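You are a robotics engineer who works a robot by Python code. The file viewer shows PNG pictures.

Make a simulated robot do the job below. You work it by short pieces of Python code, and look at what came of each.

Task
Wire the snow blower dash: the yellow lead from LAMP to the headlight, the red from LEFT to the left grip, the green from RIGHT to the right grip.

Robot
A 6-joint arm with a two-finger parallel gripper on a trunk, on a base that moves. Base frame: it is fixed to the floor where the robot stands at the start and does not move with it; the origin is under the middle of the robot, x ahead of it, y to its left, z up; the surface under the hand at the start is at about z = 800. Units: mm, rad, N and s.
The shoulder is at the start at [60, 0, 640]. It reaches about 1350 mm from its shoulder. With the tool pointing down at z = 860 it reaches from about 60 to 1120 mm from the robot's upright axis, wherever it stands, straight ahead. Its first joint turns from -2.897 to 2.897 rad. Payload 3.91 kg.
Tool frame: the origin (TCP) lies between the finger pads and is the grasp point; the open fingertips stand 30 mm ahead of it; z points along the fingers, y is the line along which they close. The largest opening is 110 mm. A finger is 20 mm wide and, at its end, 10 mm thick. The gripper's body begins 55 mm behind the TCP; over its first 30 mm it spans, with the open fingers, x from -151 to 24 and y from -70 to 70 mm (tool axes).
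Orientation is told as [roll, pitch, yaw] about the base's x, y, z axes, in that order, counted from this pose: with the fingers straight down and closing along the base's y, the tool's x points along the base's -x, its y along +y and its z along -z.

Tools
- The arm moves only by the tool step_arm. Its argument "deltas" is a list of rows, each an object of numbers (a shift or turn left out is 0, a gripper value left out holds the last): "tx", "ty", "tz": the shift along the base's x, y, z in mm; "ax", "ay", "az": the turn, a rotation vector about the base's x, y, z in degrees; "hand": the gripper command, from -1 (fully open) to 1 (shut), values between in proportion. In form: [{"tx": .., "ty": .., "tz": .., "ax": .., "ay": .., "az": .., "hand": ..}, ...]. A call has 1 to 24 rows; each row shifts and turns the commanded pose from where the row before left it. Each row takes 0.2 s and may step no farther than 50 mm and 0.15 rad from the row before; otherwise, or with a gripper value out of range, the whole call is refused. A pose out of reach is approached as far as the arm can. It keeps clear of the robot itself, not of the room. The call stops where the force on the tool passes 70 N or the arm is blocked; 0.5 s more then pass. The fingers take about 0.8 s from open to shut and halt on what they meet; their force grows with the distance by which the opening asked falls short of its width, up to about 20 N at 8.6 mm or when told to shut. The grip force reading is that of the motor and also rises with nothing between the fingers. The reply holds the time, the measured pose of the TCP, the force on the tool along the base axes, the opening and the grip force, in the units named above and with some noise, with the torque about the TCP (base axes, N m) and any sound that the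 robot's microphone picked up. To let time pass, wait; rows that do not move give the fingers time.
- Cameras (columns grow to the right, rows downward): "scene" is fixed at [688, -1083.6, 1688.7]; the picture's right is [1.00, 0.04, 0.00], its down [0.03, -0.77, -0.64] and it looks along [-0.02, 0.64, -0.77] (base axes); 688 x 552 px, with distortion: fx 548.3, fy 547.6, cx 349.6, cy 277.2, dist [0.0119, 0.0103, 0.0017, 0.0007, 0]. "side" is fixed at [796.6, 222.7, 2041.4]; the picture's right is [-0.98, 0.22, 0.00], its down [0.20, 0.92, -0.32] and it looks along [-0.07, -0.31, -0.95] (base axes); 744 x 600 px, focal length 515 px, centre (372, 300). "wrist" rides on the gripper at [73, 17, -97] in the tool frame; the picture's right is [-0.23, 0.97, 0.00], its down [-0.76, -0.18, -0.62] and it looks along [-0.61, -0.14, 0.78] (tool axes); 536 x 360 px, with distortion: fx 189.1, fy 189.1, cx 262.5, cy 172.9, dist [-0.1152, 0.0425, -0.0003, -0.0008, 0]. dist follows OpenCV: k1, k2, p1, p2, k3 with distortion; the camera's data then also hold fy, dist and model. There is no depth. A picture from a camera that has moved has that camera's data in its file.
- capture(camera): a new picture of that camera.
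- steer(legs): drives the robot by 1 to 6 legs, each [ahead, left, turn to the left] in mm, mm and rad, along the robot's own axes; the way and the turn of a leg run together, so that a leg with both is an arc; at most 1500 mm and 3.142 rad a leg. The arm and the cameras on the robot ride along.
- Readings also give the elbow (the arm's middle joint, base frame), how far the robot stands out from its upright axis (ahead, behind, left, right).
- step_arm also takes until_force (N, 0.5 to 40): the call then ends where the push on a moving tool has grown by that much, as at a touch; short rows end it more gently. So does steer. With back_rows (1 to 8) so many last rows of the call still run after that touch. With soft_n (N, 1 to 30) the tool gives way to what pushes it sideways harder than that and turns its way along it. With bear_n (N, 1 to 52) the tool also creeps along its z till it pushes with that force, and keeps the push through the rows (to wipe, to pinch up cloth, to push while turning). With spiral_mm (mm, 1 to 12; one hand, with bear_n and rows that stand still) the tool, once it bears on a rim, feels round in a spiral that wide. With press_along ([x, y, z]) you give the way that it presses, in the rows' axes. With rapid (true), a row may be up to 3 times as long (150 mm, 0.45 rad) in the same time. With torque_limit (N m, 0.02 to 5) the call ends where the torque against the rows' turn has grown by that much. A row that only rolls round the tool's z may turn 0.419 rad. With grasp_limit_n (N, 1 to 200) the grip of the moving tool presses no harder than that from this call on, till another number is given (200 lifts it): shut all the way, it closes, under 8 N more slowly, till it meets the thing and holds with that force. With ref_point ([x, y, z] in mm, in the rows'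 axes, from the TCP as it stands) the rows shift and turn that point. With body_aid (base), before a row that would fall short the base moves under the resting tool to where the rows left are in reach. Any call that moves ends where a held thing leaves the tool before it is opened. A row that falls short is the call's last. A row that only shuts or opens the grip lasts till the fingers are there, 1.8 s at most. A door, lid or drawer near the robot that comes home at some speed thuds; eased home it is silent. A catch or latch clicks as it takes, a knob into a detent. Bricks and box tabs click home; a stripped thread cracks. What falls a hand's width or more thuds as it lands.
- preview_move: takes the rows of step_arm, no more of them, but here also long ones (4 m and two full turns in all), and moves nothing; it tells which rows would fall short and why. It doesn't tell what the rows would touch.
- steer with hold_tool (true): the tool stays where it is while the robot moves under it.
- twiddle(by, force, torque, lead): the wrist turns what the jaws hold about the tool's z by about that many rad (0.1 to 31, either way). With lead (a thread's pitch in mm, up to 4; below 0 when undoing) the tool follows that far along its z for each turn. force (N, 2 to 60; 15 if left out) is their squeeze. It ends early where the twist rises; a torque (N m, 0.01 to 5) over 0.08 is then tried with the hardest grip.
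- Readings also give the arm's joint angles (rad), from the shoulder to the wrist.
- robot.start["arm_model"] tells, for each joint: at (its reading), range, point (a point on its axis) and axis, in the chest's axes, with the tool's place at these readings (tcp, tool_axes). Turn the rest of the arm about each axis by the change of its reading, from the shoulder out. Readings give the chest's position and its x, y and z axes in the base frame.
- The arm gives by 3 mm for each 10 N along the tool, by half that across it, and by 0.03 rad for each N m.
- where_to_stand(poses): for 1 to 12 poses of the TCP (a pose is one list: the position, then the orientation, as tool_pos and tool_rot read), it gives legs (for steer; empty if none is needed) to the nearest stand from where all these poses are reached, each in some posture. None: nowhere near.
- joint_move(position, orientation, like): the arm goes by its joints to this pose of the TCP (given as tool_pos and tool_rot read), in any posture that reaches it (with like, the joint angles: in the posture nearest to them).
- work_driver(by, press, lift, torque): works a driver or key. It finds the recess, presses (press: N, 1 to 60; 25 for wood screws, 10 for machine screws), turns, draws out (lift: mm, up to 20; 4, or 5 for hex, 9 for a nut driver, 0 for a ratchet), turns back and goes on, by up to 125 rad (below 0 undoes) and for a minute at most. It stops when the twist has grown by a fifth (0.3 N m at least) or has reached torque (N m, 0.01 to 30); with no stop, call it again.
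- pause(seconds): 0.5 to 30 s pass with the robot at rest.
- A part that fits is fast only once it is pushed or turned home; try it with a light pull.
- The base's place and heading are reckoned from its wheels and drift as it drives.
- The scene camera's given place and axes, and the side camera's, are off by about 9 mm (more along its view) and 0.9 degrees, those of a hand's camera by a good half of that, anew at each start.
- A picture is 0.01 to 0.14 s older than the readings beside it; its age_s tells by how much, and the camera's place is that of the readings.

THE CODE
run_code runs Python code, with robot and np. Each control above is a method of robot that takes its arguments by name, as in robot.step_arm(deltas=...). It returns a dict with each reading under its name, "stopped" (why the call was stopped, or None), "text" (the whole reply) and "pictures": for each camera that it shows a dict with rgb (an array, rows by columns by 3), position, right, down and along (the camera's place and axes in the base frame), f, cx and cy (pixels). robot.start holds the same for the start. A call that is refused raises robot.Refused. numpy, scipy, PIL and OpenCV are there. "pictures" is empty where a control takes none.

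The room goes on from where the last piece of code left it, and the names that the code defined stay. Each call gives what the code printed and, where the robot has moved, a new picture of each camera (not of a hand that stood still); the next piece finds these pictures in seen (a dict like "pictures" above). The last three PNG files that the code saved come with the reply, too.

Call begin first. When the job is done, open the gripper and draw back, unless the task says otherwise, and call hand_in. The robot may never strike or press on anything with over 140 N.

Request:
begin()

```text
The code runs in /workdir/runs/start0.
time_s: 0.0
tool_pos: [586.6, 90.6, 1210.8]
tool_rot: [-0.002, 0.001, -0.001]
contact_force: [0.6, -0.4, 0.4]
wrist_torque: [-0.01, 0.02, -0.02]
gripper_width: 110.2
grip_force: 0.0
joint angles: [-0.171, -0.054, 0.0, 1.368, 0.0, 1.826, 0.171]
elbow: [72.7, 3.2, 1235.1]
robot x, y, heading: [3.0, -1.1, 0.0]
stands out: [739.0, 305.0, 305.0, 305.0]
chest position: [62.0, 0.8, 639.1]
chest axes: [[1.0, 0.0, -0.0026], [0.0, 1.0, -0.0003], [0.0026, 0.0003, 1.0]]
at 0 s; pictures: scene, wrist, side
```

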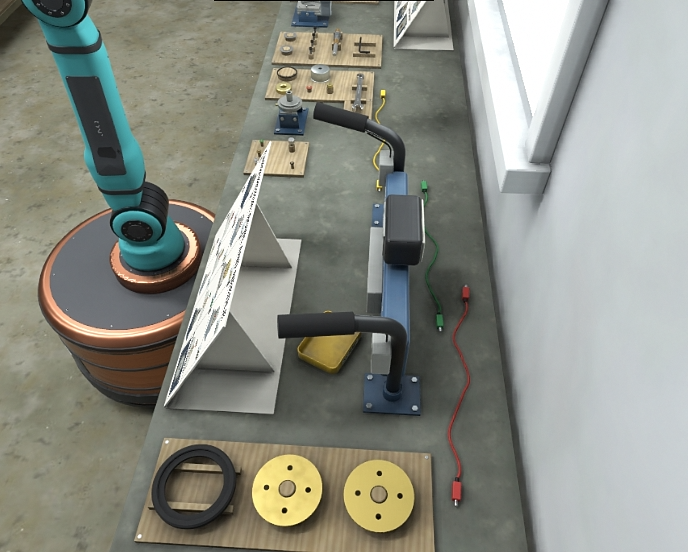

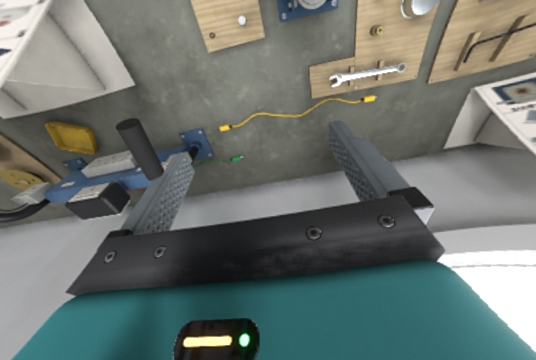

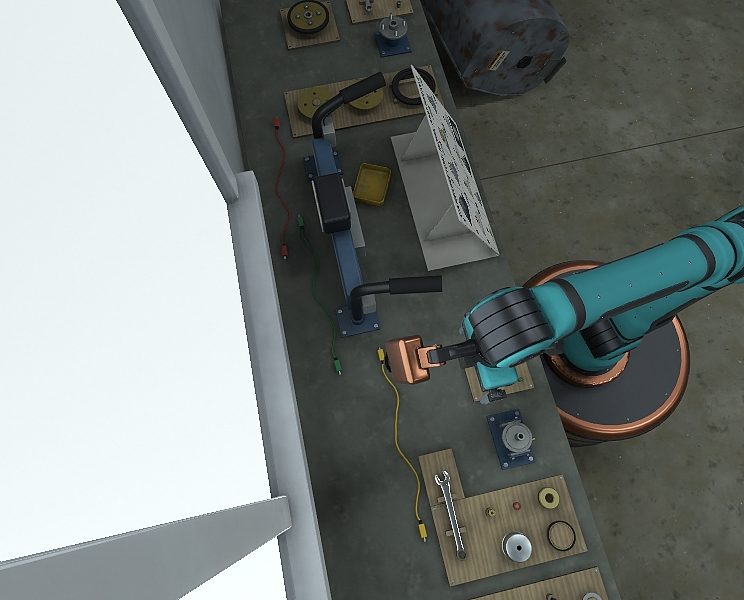

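```python
import cv2, json
from PIL import Image
print({k:(v if k!='pictures' else None) for k,v in robot.start.items()})
for k,v in robot.start['pictures'].items():
    print(k,{a:b for a,b in v.items() if a!='rgb'}, v['rgb'].shape)
def crop(p,x0,y0,x1,y1,s,name):
    im=p['rgb'] if isinstance(p,dict) else p
    c=np.ascontiguousarray(im[y0:y1,x0:x1])
    c=cv2.resize(c,None,fx=s,fy=s,interpolation=cv2.INTER_CUBIC)
    Image.fromarray(c).save(name)
P=robot.start['pictures']
crop(P['scene'],260,70,500,430,3,'a.png')
crop(P['side'],250,60,480,400,3,'b.png')
crop(P['wrist'],0,80,280,250,4,'c.png')
```

```text
{'stopped': None, 'text': 'time_s: 0.0\ntool_pos: [586.6, 90.6, 1210.8]\ntool_rot: [-0.002, 0.001, -0.001]\ncontact_force: [0.6, -0.4, 0.4]\nwrist_torque: [-0.01, 0.02, -0.02]\ngripper_width: 110.2\ngrip_force: 0.0\njoint angles: [-0.171, -0.054, 0.0, 1.368, 0.0, 1.826, 0.171]\nelbow: [72.7, 3.2, 1235.1]\nrobot x, y, heading: [3.0, -1.1, 0.0]\nstands out: [739.0, 305.0, 305.0, 305.0]\nchest position: [62.0, 0.8, 639.1]\nchest axes: [[1.0, 0.0, -0.0026], [0.0, 1.0, -0.0003], [0.0026, 0.0003, 1.0]]', 'time_s': 0.0, 'tool_pos': [586.6, 90.6, 1210.8], 'tool_rot': [-0.002, 0.001, -0.001], 'contact_force': [0.6, -0.4, 0.4], 'wrist_torque': [-0.01, 0.02, -0.02], 'gripper_width': 110.2, 'grip_force': 0.0, 'joint angles': [-0.171, -0.054, 0.0, 1.368, 0.0, 1.826, 0.171], 'elbow': [72.7, 3.2, 1235.1], 'robot x, y, heading': [3.0, -1.1, 0.0], 'stands out': [739.0, 305.0, 305.0, 305.0], 'chest position': [62.0, 0.8, 639.1], 'chest axes': [[1.0, 0.0, -0.0026], [0.0, 1.0, -0.0003], [0.0026, 0.0003, 1.0]], 'pictures': None, 'arm_model': {'at': [-0.17104, -0.05498, 0.0, 1.36851, -0.00035, 1.82649, 0.17104], 'range': [[-2.86234, 2.86234], [-1.46608, 2.05949], [0.0, 0.0], [0.03491, 2.56563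], [-2.86234, 2.86234], [-2.00713, 2.00713], [-3.00197, 3.00197]], 'point': [[-1.3, -0.1, -149.3], [-1.7, -0.2, 0.7], [-11.8, -1.9, 178.2], [10.2, 2.0, 595.2], [165.2, 28.8, 684.8], [519.6, 90.0, 780.5], [519.9, 90.0, 710.5]], 'axis': [[0.0026, 0.0003, -1.0], [-0.1702, 0.9854, -0.0002], [0.0, 0.0, 0.0], [-0.1702, 0.9854, -0.0002], [0.9523, 0.1646, 0.257], [-0.1701, 0.9854, -0.0005], [0.0043, 0.0002, -1.0]], 'slides': [False, False, False, False, False, False, False], 'tcp': [520.4, 90.0, 575.5], 'tool_axes': [[-1.0, 0.0, -0.0043], [0.0, 1.0, 0.0002], [0.0043, 0.0002, -1.0]]}}
scene {'position': array([  688. , -1083.6,  1688.7]), 'right': array([0.9993, 0.0369, 0.    ]), 'down': array([ 0.0285, -0.771 , -0.6362]), 'along': array([-0.0235,  0.6358, -0.7715]), 'f': 548.3, 'cx': 349.6, 'cy': 277.2, 'fy': 547.6, 'dist': array([0.0119, 0.0103, 0.0017, 0.0007, 0.    ]), 'model': 'radial', 'age_s': 0.071} (552, 688, 3)
wrist {'position': array([ 513.6,  108. , 1309.1]), 'right': array([ 2.260e-01,  9.741e-01, -6.000e-04]), 'down': array([ 0.7617, -0.1764,  0.6234]), 'along': array([ 0.6071, -0.1414, -0.7819]), 'f': 189.1, 'cx': 262.5, 'cy': 172.9, 'fy': 189.1, 'dist': array([-0.1152,  0.0425, -0.0003, -0.0008,  0.    ]), 'model': 'radial', 'age_s': 0.05} (360, 536, 3)
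side {'position': array([ 796.6,  222.7, 2041.4]), 'right': array([-0.9764,  0.2161,  0.    ]), 'down': array([ 0.2047,  0.9249, -0.3204]), 'along': array([-0.0692, -0.3128, -0.9473]), 'f': 514.8, 'cx': 372.0, 'cy': 300.0, 'age_s': 0.07} (600, 744, 3)
at 0 s; pictures: a.png, b.png, c.png
```

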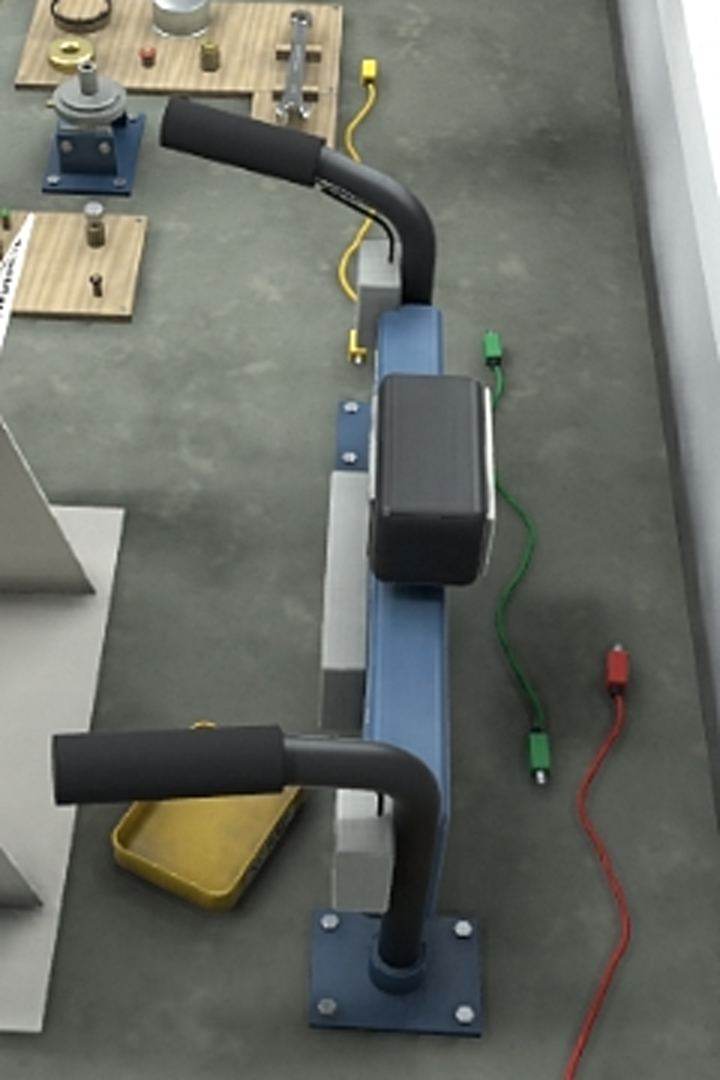

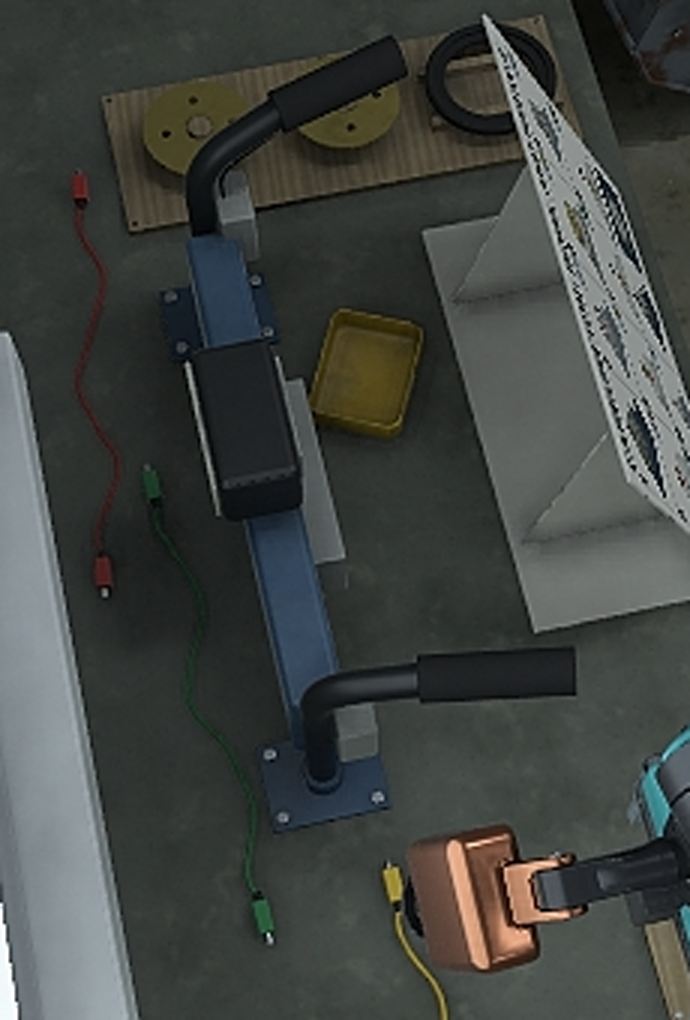

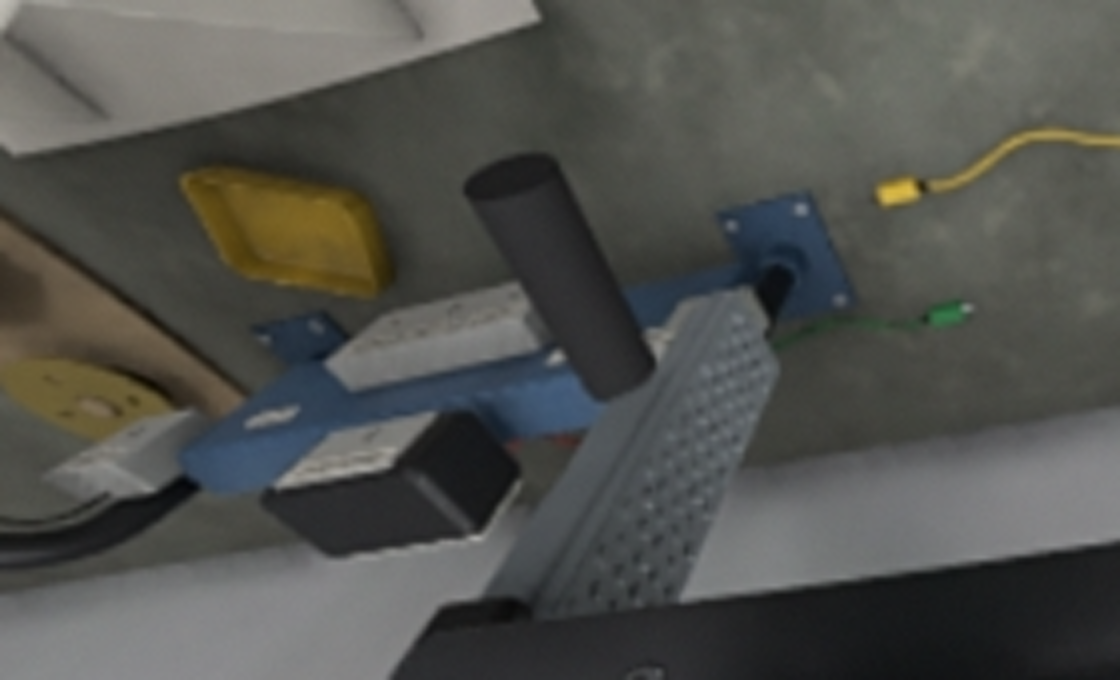

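```python
from scipy.spatial.transform import Rotation as Rot
def K_of(p):
    return np.array([[p['f'],0,p['cx']],[0,p.get('fy',p['f']),p['cy']],[0,0,1.]]), np.array(p.get('dist',np.zeros(5)),float)
def Rc(p): return np.array([p['right'],p['down'],p['along']],float)
def ray(p,u,v):
    K,d=K_of(p)
    x=cv2.undistortPointsIter(np.array([[[u,v]]],float),K,d,None,None,(3,100,1e-10))[0,0]
    r=Rc(p).T@np.array([x[0],x[1],1]); return np.array(p['position'],float), r/np.linalg.norm(r)
def proj(p,X):
    K,d=K_of(p); X=np.atleast_2d(np.array(X,float))
    Y=(X-p['position'])@Rc(p).T
    return cv2.projectPoints(Y,np.zeros(3),np.zeros(3),K,d)[0][:,0]
def onz(p,u,v,z):
    o,r=ray(p,u,v); return o+r*(z-o[2])/r[2]
def tri(obs):
    A=np.zeros((3,3));b=np.zeros(3);L=[]
    for p,u,v in obs:
        o,r=ray(p,u,v);M=np.eye(3)-np.outer(r,r);A+=M;b+=M@o;L.append((M,o))
    X=np.linalg.solve(A,b); return X,[round(float(np.linalg.norm(M@(X-o))),1) for M,o in L]
np.set_printoptions(precision=1,suppress=True)
S,D,W=P['scene'],P['side'],P['wrist']
def s_(x,y): return (S,260+x/3,70+y/3)
def d_(x,y): return (D,250+x/3,60+y/3)
pts={'red near':(s_(617,665),d_(104,575)),'red far':((S,457.5,491),d_(80,188)),
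'green -y':(s_(540,750),d_(152,485)),'green +y':(s_(492,348),d_(262,917)),
'yel -y':(s_(356,345),d_(393,882)),'yel +y':(s_(369,72),(D,422,531)),
'gripL end':(s_(165,122),d_(575,672)),'gripR end':(s_(55,770),d_(400,57)),
'lamp top c':(s_(432,445),d_(245,410)),
'poster top +y':((S,270,141),(D,498,255)),'poster top -y':((S,226,314),(D,412,65)),
'poster base +y':((S,301,239),(D,428,270)),'poster base -y':((S,274,413),(D,391,137)),
'foot R bolt':(s_(465,1014),d_(171,296)),'foot L bolt':(s_(351,407),d_(377,797)),
'box top corner -y':(s_(322,668),d_(304,380)),'box top corner +y':(s_(330,471),d_(345,558)),
}
for k,o in pts.items(): print(k,*tri(o))
```

```text
red near [ 902.5 -372.8  789.8] [0.5, 0.5]
red far [ 854.  -780.7  789.5] [4.2, 4.2]
green -y [ 844.8 -449.   792.9] [0.4, 0.4]
green +y [829.2 -43.1 788.7] [3.9, 3.9]
yel -y [717.7 -47.5 792.4] [3.6, 3.6]
yel +y [723.2 363.5 787.7] [9.6, 9.6]
gripL end [ 578.2 -110.4 1041.4] [3.1, 3.1]
gripR end [ 573.5 -646.9 1043.2] [2.9, 2.9]
lamp top c [ 757.7 -381.9 1005.7] [0.8, 0.8]
poster top +y [ 462.  -157.6 1008.7] [29.9, 29.9]
poster top -y [ 504.4 -647.8 1071.5] [3.3, 3.3]
poster base +y [ 546.2 -238.4  793.6] [1.3, 1.3]
poster base -y [ 542.5 -659.7  793. ] [3.0, 3.0]
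foot R bolt [ 790.4 -640.4  792.1] [3.1, 3.1]
foot L bolt [ 714.3 -121.4  792.1] [3.3, 3.3]
box top corner -y [ 698.  -464.4  894.1] [0.3, 0.3]
box top corner +y [ 699.9 -295.4  894.6] [0.4, 0.4]
at 0 s; pictures: none, as the robot has not moved
```

```python
print(tri([(S,270,141),(D,460,222)]), tri([(S,165,405),(D,441,120)]), onz(D,498,255,792), onz(S,165,405,792))
print('barrel',onz(D,490,92,0),onz(D,562,62,0), 'table edge', onz(D,520,290,790),onz(D,608,590,790),onz(S,108,550,790))
R0=np.diag([-1.,1,-1])
def Rtool(rpy): return Rot.from_euler('xyz',rpy).as_matrix()@R0
def rpy_of(R): return Rot.from_matrix(R@R0.T).as_euler('xyz')
st={'r':robot.start}
def upd(r):
    st['r']=r; return r
def cur():
    r=st['r']; return np.array(r['tool_pos'],float),Rtool(r['tool_rot'])
def rows_to(p,R,p0=None,R0_=None,step=40,astep=0.12,hand=None):
    if p0 is None: p0,R0_=cur()
    d=np.array(p,float)-p0; rv=Rot.from_matrix(R@R0_.T).as_rotvec()
    n=int(max(1,np.ceil(np.linalg.norm(d)/step),np.ceil(np.linalg.norm(rv)/astep)))
    row=dict(tx=d[0]/n,ty=d[1]/n,tz=d[2]/n,ax=np.degrees(rv[0])/n,ay=np.degrees(rv[1])/n,az=np.degrees(rv[2])/n)
    row={k:float(v) for k,v in row.items()}
    if hand is not None: row['hand']=hand
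    return [dict(row) for _ in range(n)]
def brief(r):
    print('t',r['time_s'],'pos',r['tool_pos'],'rot',r['tool_rot'],'F',r['contact_force'],'T',r['wrist_torque'],'w',r['gripper_width'],'gf',r['grip_force'],'stop',r['stopped'], {k:v for k,v in r.items() if 'sound' in k or 'heard' in k})
def go(p,R=None,step=40,astep=0.12,hand=None,quiet=False,**kw):
    if R is None: R=cur()[1]
    rows=rows_to(p,R,step=step,astep=astep,hand=hand)
    while rows:
        r=upd(robot.step_arm(deltas=rows[:24],**kw)); rows=rows[24:]
        if r['stopped']: print('STOPPED',r['text']); break
    if not quiet: brief(r)
    return r
r=go([640,-330,1230],Rtool([0,0,0]))
print(r['text'])
```

```text
(array([ 505. , -233.6, 1055.3]), [1.4, 1.4]) (array([ 378.8, -668.4,  824. ]), [20.9, 20.9]) [ 353.4 -240.4  792. ] [ 344.1 -650.4  792. ]
barrel [ -141.2 -1367.2     0. ] [ -542.4 -1464.8    -0. ] table edge [ 326.  -134.5  790. ] [351.1 563.7 790. ] [ 318.3 -885.5  790. ]
t 3.6 pos [635.8, -330.5, 1230.4] rot [-0.002, 0.001, -0.001] F [0.5, -0.2, -0.1] T [-0.01, -0.05, 0.0] w 110.2 gf 0.0 stop None {}
time_s: 3.6
tool_pos: [635.8, -330.5, 1230.4]
tool_rot: [-0.002, 0.001, -0.001]
contact_force: [0.5, -0.2, -0.1]
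wrist_torque: [-0.01, -0.05, 0.0]
gripper_width: 110.2
grip_force: 0.0
joint angles: [0.524, 0.194, 0.0, 1.038, 0.0, 1.908, -0.524]
elbow: [198.7, -80.1, 1212.8]
joints allow a turn about the tool's z of: [2.967, -1.92]
robot x, y, heading: [3.0, -1.1, 0.0]
stands out: [789.0, 305.0, 305.0, 402.0]
chest position: [62.5, -0.5, 639.4]
chest axes: [[1.0, 0.0, -0.0034], [0.0, 1.0, 0.0014], [0.0034, -0.0014, 1.0]]
at 4 s; pictures: scene, wrist, side
```

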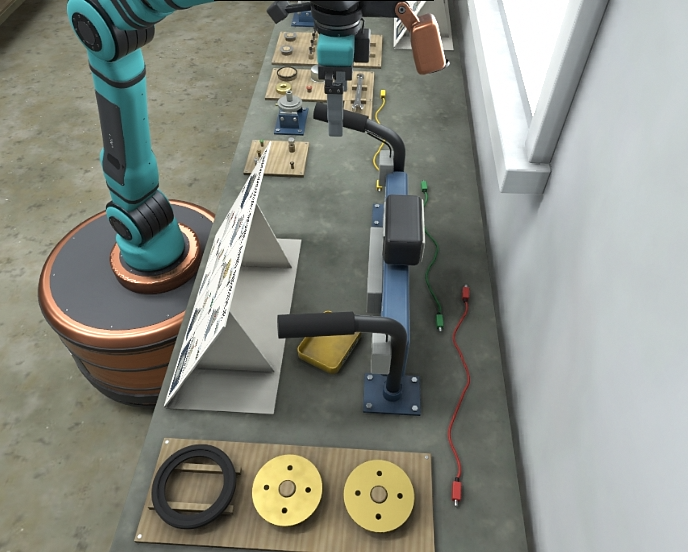

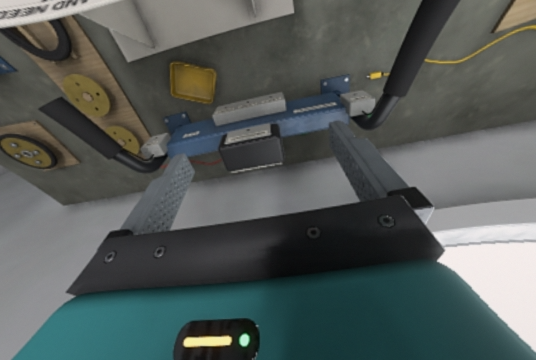

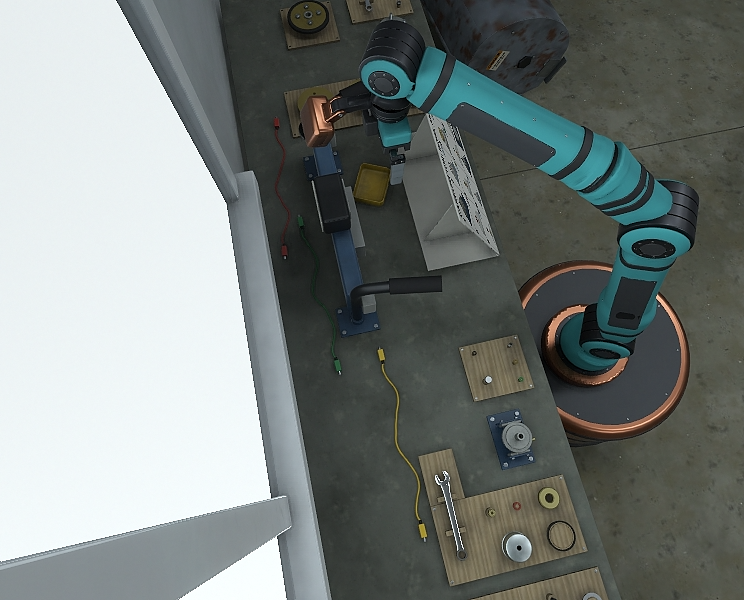

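```python
crop(seen['wrist'],130,60,400,200,5,'a.png')
crop(seen['scene'],240,0,470,150,5,'b.png')
crop(seen['side'],280,0,480,210,5,'c.png')
```

```text
at 4 s; pictures: a.png, b.png, c.png
```

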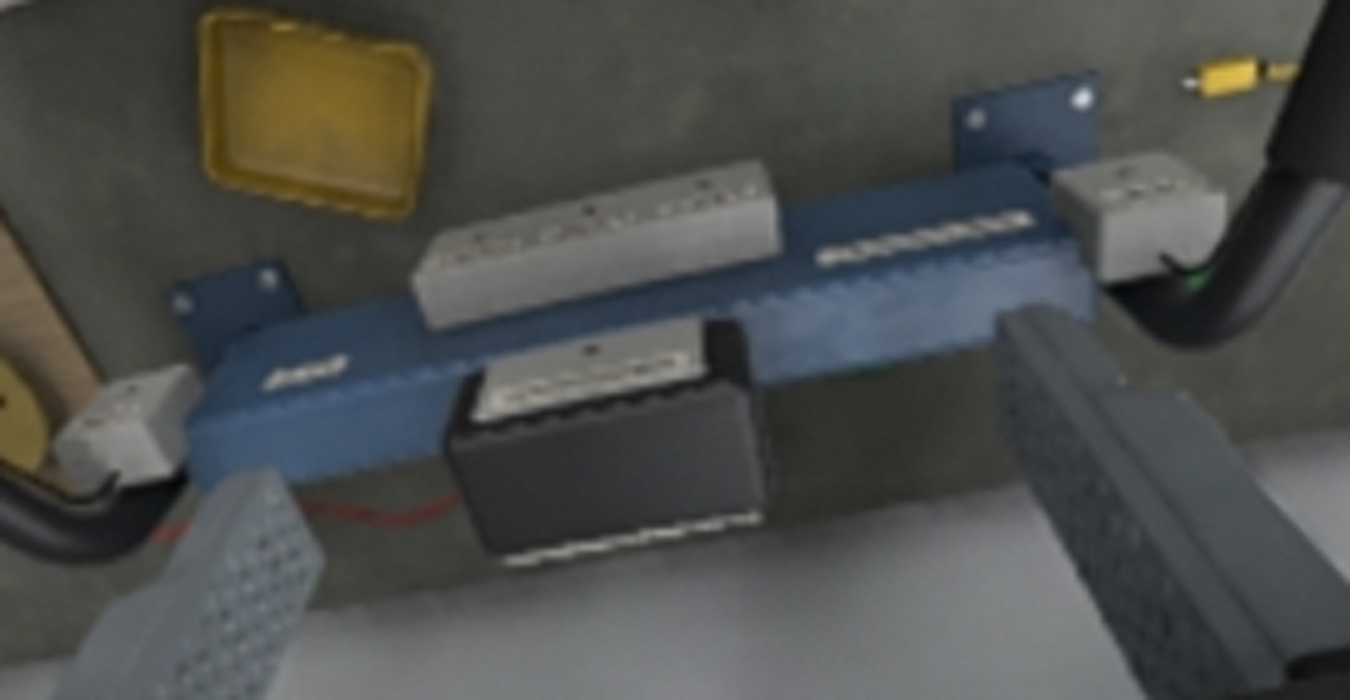

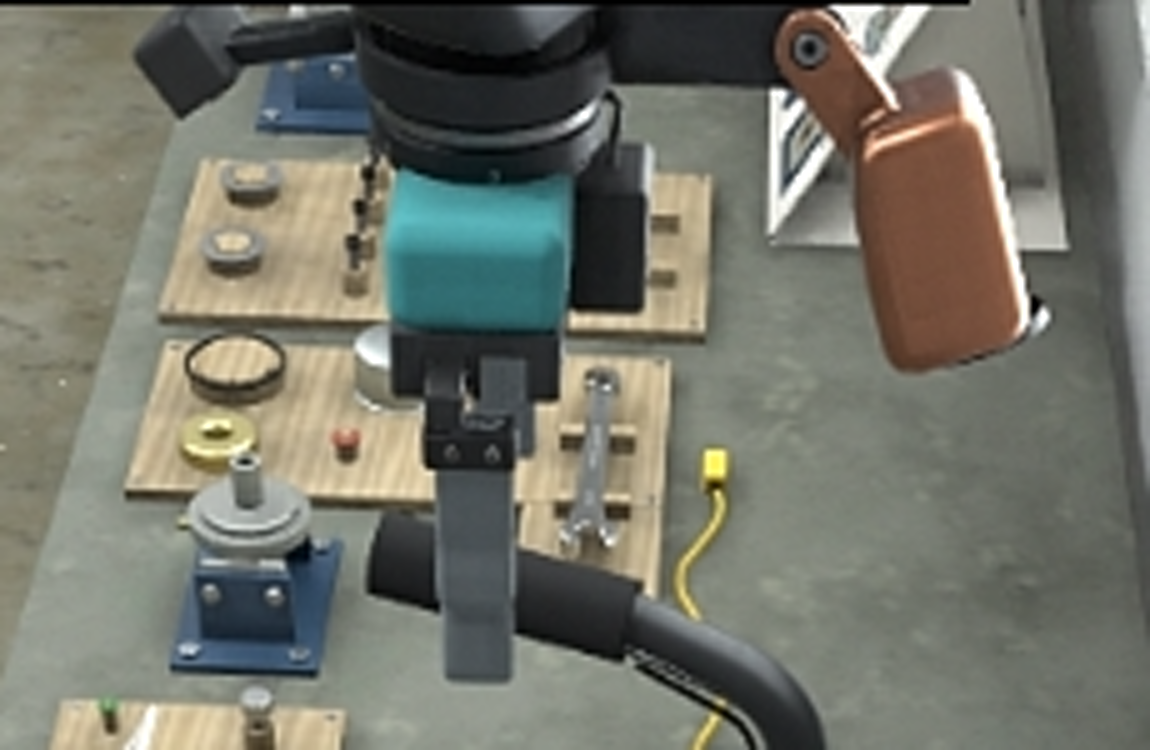

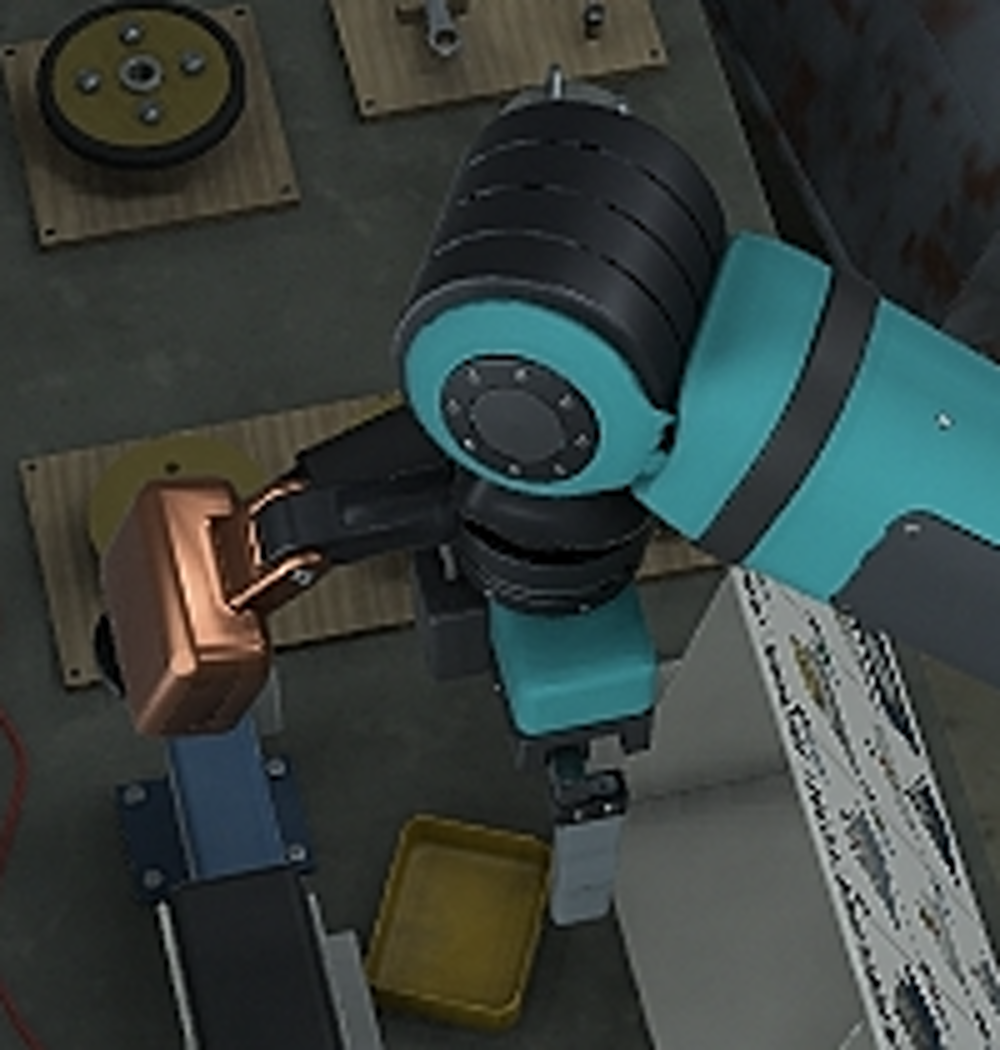

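```python
import time
LOG=[]
def snap(tag,cams=('wrist','scene','side')):
    d={'tag':tag}
    for c in cams:
        r=robot.capture(camera=c); d[c]=r['pictures'][c]
        if 'tool_pos' in r: d['r_'+c]={k:v for k,v in r.items() if k!='pictures'}
    LOG.append(d); return d
d=snap('over dash'); print(d.keys(), d.get('r_wrist'))
go([700,60,1230]); go([700,60,1000])
d=snap('yel high')
```

```text
dict_keys(['tag', 'wrist', 'scene', 'side']) None
t 6.9 pos [703.4, 57.5, 1230.3] rot [-0.002, 0.001, -0.001] F [0.2, -1.4, -0.4] T [0.02, 0.02, 0.01] w 110.2 gf 0.0 stop None {}
t 8.6 pos [700.2, 61.8, 1001.2] rot [-0.002, 0.001, -0.001] F [0.1, -0.1, -0.2] T [-0.03, -0.03, -0.01] w 110.2 gf 0.1 stop None {}
at 9 s; pictures: scene, wrist, side
```

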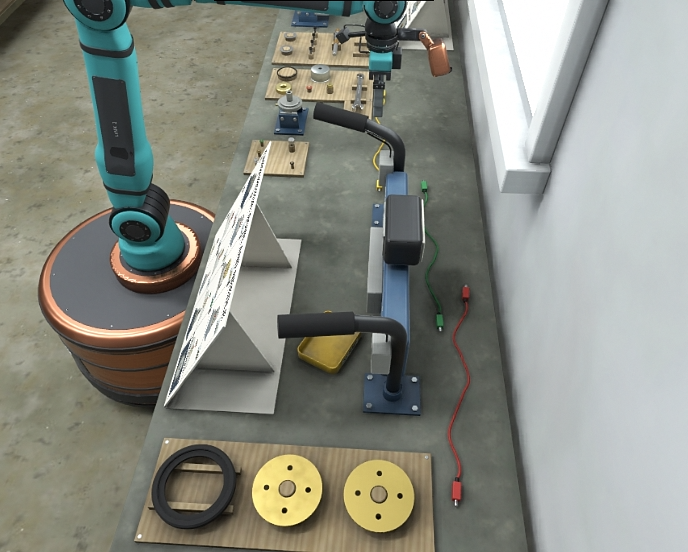

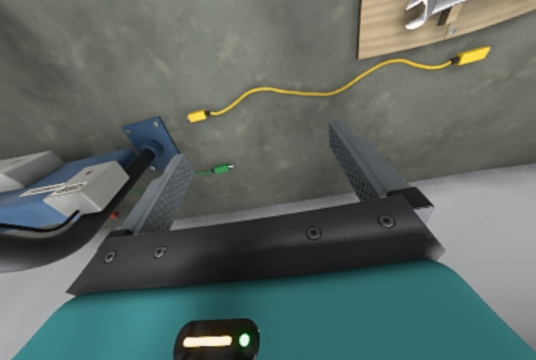

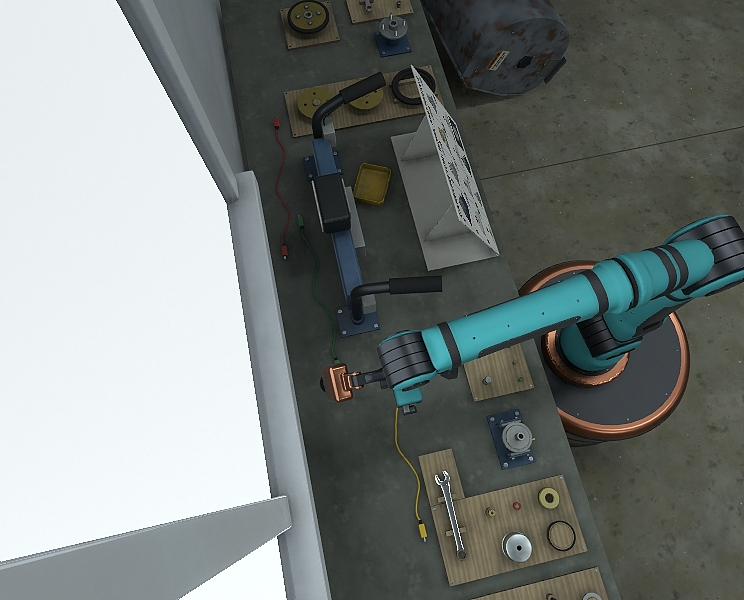

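```python
AM=robot.start['arm_model']
q_at=np.array(AM['at']); PT=np.array(AM['point']); AX=np.array(AM['axis']); RNG=np.array(AM['range'])
def fk(q,cp,cR):
    R=np.eye(3);t=np.zeros(3);fr=[]
    for i in range(7):
        if i!=2:
            a=AX[i]/np.linalg.norm(AX[i]); Ri=Rot.from_rotvec(a*(q[i]-q_at[i])).as_matrix()
            t=t+R@(PT[i]-Ri@PT[i]); R=R@Ri
        fr.append((cR@R,cp+cR@t))
    Rw,tw=fr[-1]
    return Rw@np.array(AM['tcp'])+tw, Rw@np.array(AM['tool_axes']).T, fr
def chest(r): return np.array(r['chest position']),np.array(r['chest axes']).T
r=st['r']; p,R,fr=fk(r['joint angles'],*chest(r)); print(p,r['tool_pos'],rpy_of(R)*1000)
def armpts(fr):
    f=lambda i,X: fr[i][0]@X+fr[i][1]
    return dict(sh=f(1,PT[1]),el=f(3,PT[3]),fa=f(4,PT[4]),wr=f(5,PT[5]),fl=f(6,PT[6]))
print(armpts(fr))
d=LOG[-1]
def overlay(p,pts,x0,y0,x1,y1,s,name,col=(255,0,255),rad=3):
    c=cv2.resize(np.ascontiguousarray(p['rgb'][y0:y1,x0:x1]),None,fx=s,fy=s,interpolation=cv2.INTER_CUBIC)
    if len(pts):
        for u,v in proj(p,pts):
            cv2.circle(c,(int(round((u-x0+.5)*s-.5)),int(round((v-y0+.5)*s-.5))),rad,col,-1)
    Image.fromarray(c).save(name)
A=armpts(fr); p,R=cur()
tp=[p,p+R@[0,55,30],p+R@[0,-55,30],p+R@[73,17,-97],p+R@[-151,0,-85],p+R@[-151,0,-55]]+list(A.values())
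overlay(d['scene'],tp,300,0,480,140,6,'a.png')
overlay(d['side'],tp,300,230,680,440,3,'b.png')
crop(d['wrist'],0,60,300,260,4,'c.png')
```

```text
[ 698.2   63.1 1003.9] [700.2, 61.8, 1001.2] [0.  1.  0.1]
{'sh': array([ 61.7,   0.6, 639.7]), 'el': array([ 152.3,    9.5, 1227.3]), 'fa': array([ 330.7,   27. , 1252.6]), 'wr': array([ 698.5,   63.1, 1208.9]), 'fl': array([ 698.4,   63.1, 1138.9])}
at 9 s; pictures: a.png, b.png, c.png
```

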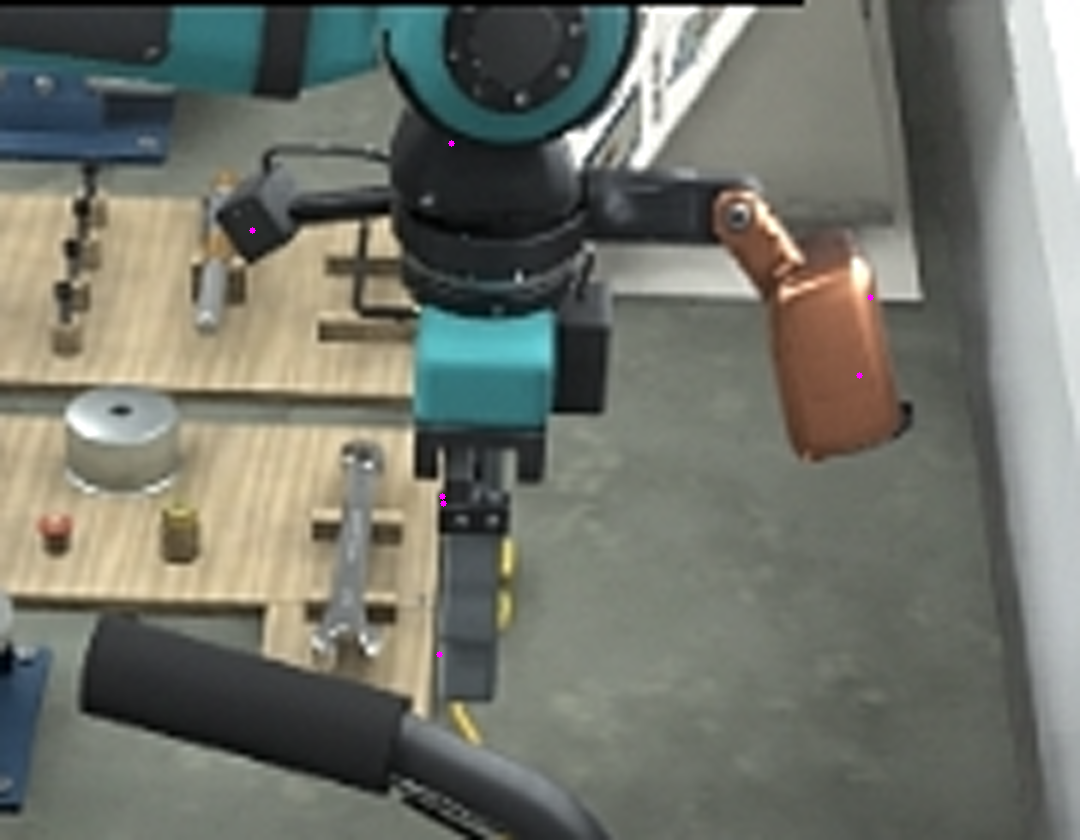

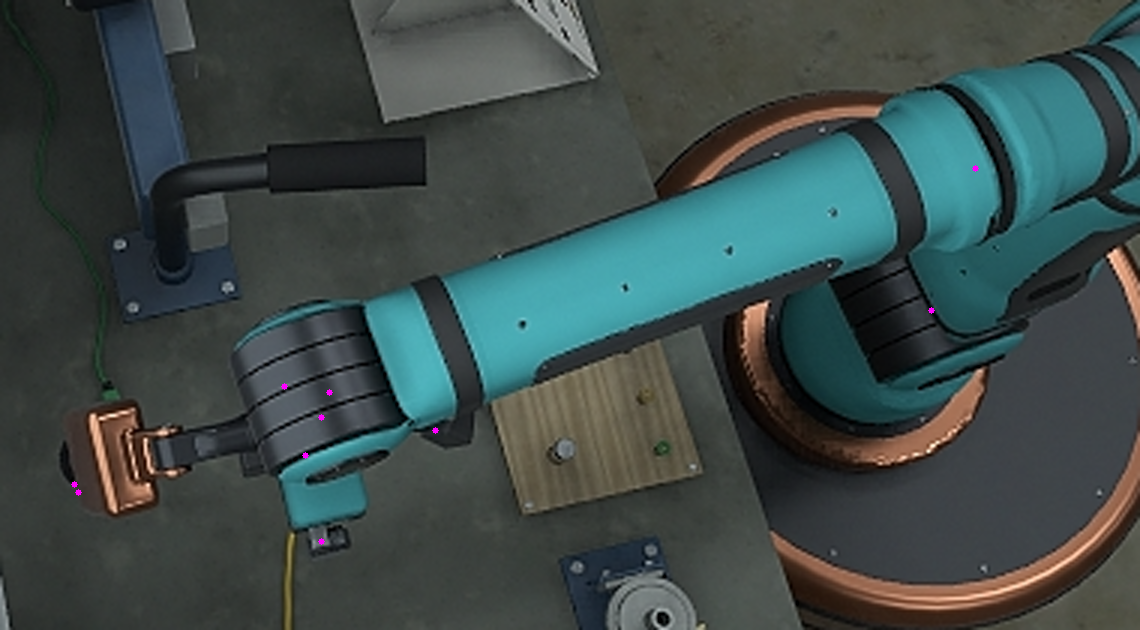

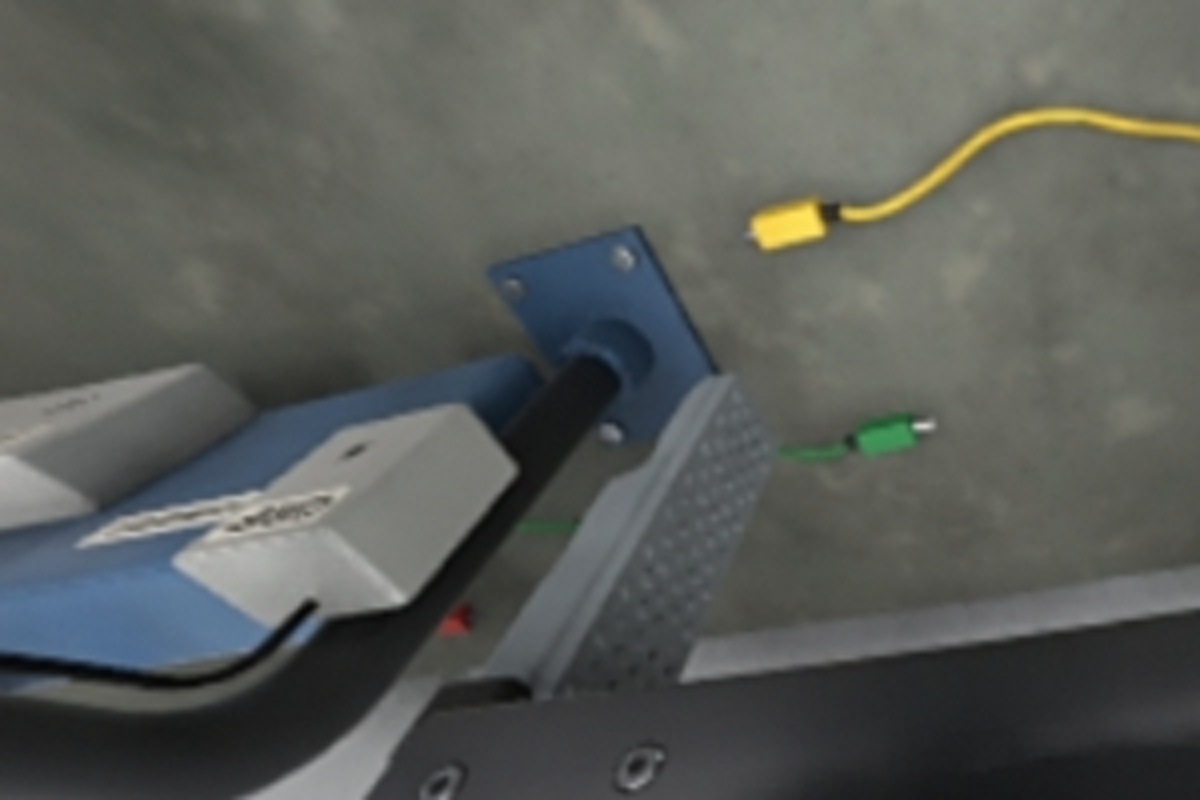

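```python
crop(S,440,100,600,260,6,'a.png')
crop(D,190,130,330,270,6,'b.png')
crop(S,150,120,320,430,3,'c.png')
print(onz(S,490,240,787),onz(S,528,550,787),onz(D,250,170,787))
```

```text
[ 973.  -219.8  787. ] [ 948.  -861.9  787. ] [ 956.6 -642.5  787. ]
at 9 s; pictures: a.png, b.png, c.png
```

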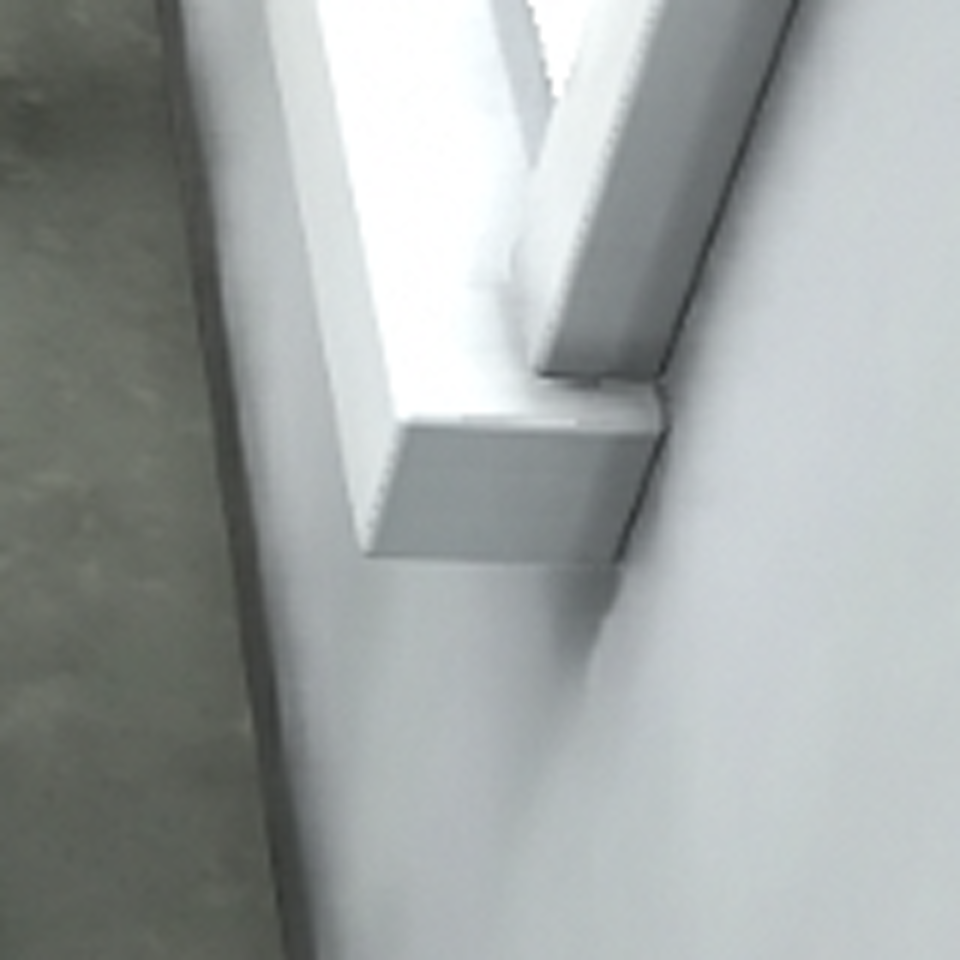

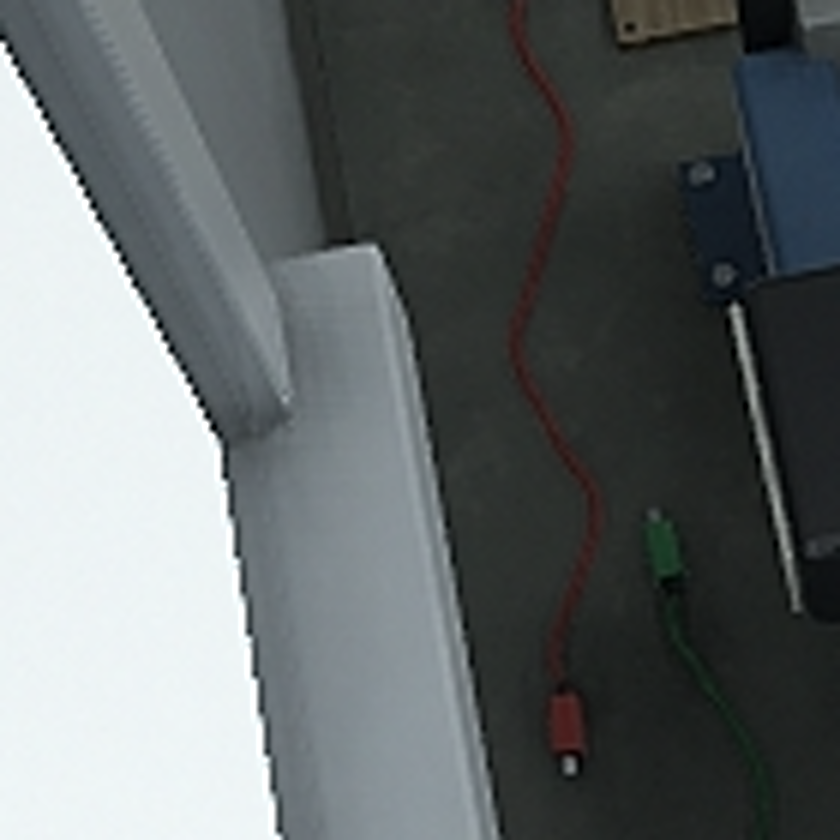

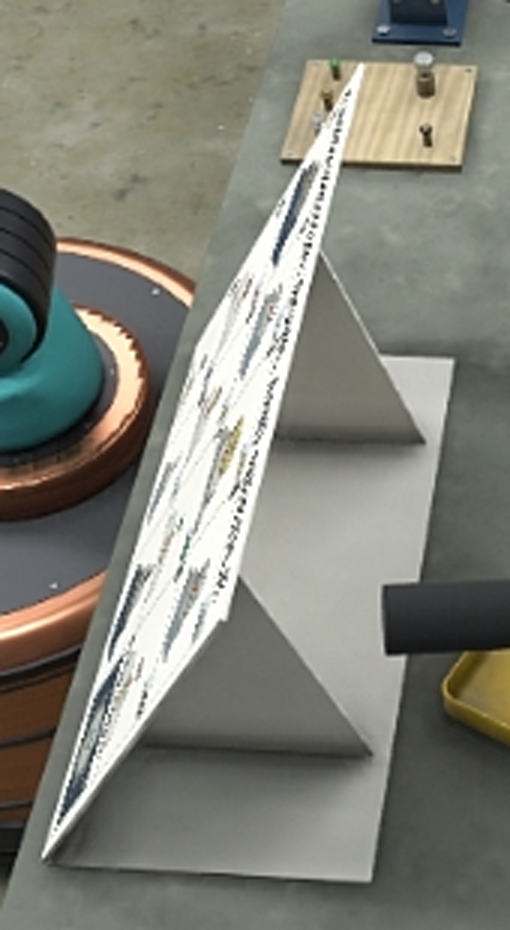

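```python
print('sill top front',tri([(S,440+400/6,100+420/6),(D,190+376/6,130+245/6)]))
print('frame corner',tri([(S,440+540/6,100+372/6),(D,190+292/6,130+405/6)]))
go([700,60,1230]); go([330,-420,1230]); r=go([330,-420,1120]); print(r['text'])
d=snap('poster')
crop(d['wrist'],60,0,480,240,3,'a.png')
```

```text
sill top front (array([ 907.7, -400.1, 1134. ]), [0.4, 0.4])
frame corner (array([ 950.9, -357.6, 1116.5]), [4.7, 4.7])
t 10.3 pos [701.4, 63.2, 1228.6] rot [-0.002, 0.001, -0.001] F [0.7, -0.6, 0.2] T [0.02, -0.01, -0.04] w 110.2 gf 0.1 stop None {}
t 14.4 pos [330.1, -425.4, 1230.0] rot [0.0, 0.001, -0.001] F [0.6, -0.6, 0.2] T [-0.01, -0.02, 0.0] w 110.2 gf 0.1 stop None {}
t 15.5 pos [327.9, -417.0, 1118.4] rot [0.0, 0.003, -0.001] F [-0.8, -0.3, 0.8] T [-0.01, 0.0, 0.02] w 110.2 gf 0.1 stop None {}
time_s: 15.5
tool_pos: [327.9, -417.0, 1118.4]
tool_rot: [0.0, 0.003, -0.001]
contact_force: [-0.8, -0.3, 0.8]
wrist_torque: [-0.01, 0.0, 0.02]
gripper_width: 110.2
grip_force: 0.1
joint angles: [1.0, -0.157, 0.0, 1.644, -0.002, 1.655, -1.0]
elbow: [38.0, 41.2, 1229.9]
joints allow a turn about the tool's z of: [4.014, -1.92]
robot x, y, heading: [3.0, -1.1, 0.0]
stands out: [482.0, 305.0, 305.0, 487.0]
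chest position: [60.0, -0.1, 639.1]
chest axes: [[1.0, 0.0, -0.0017], [0.0, 1.0, 0.0011], [0.0017, -0.0011, 1.0]]
at 15 s; pictures: scene, wrist, side, a.png
```

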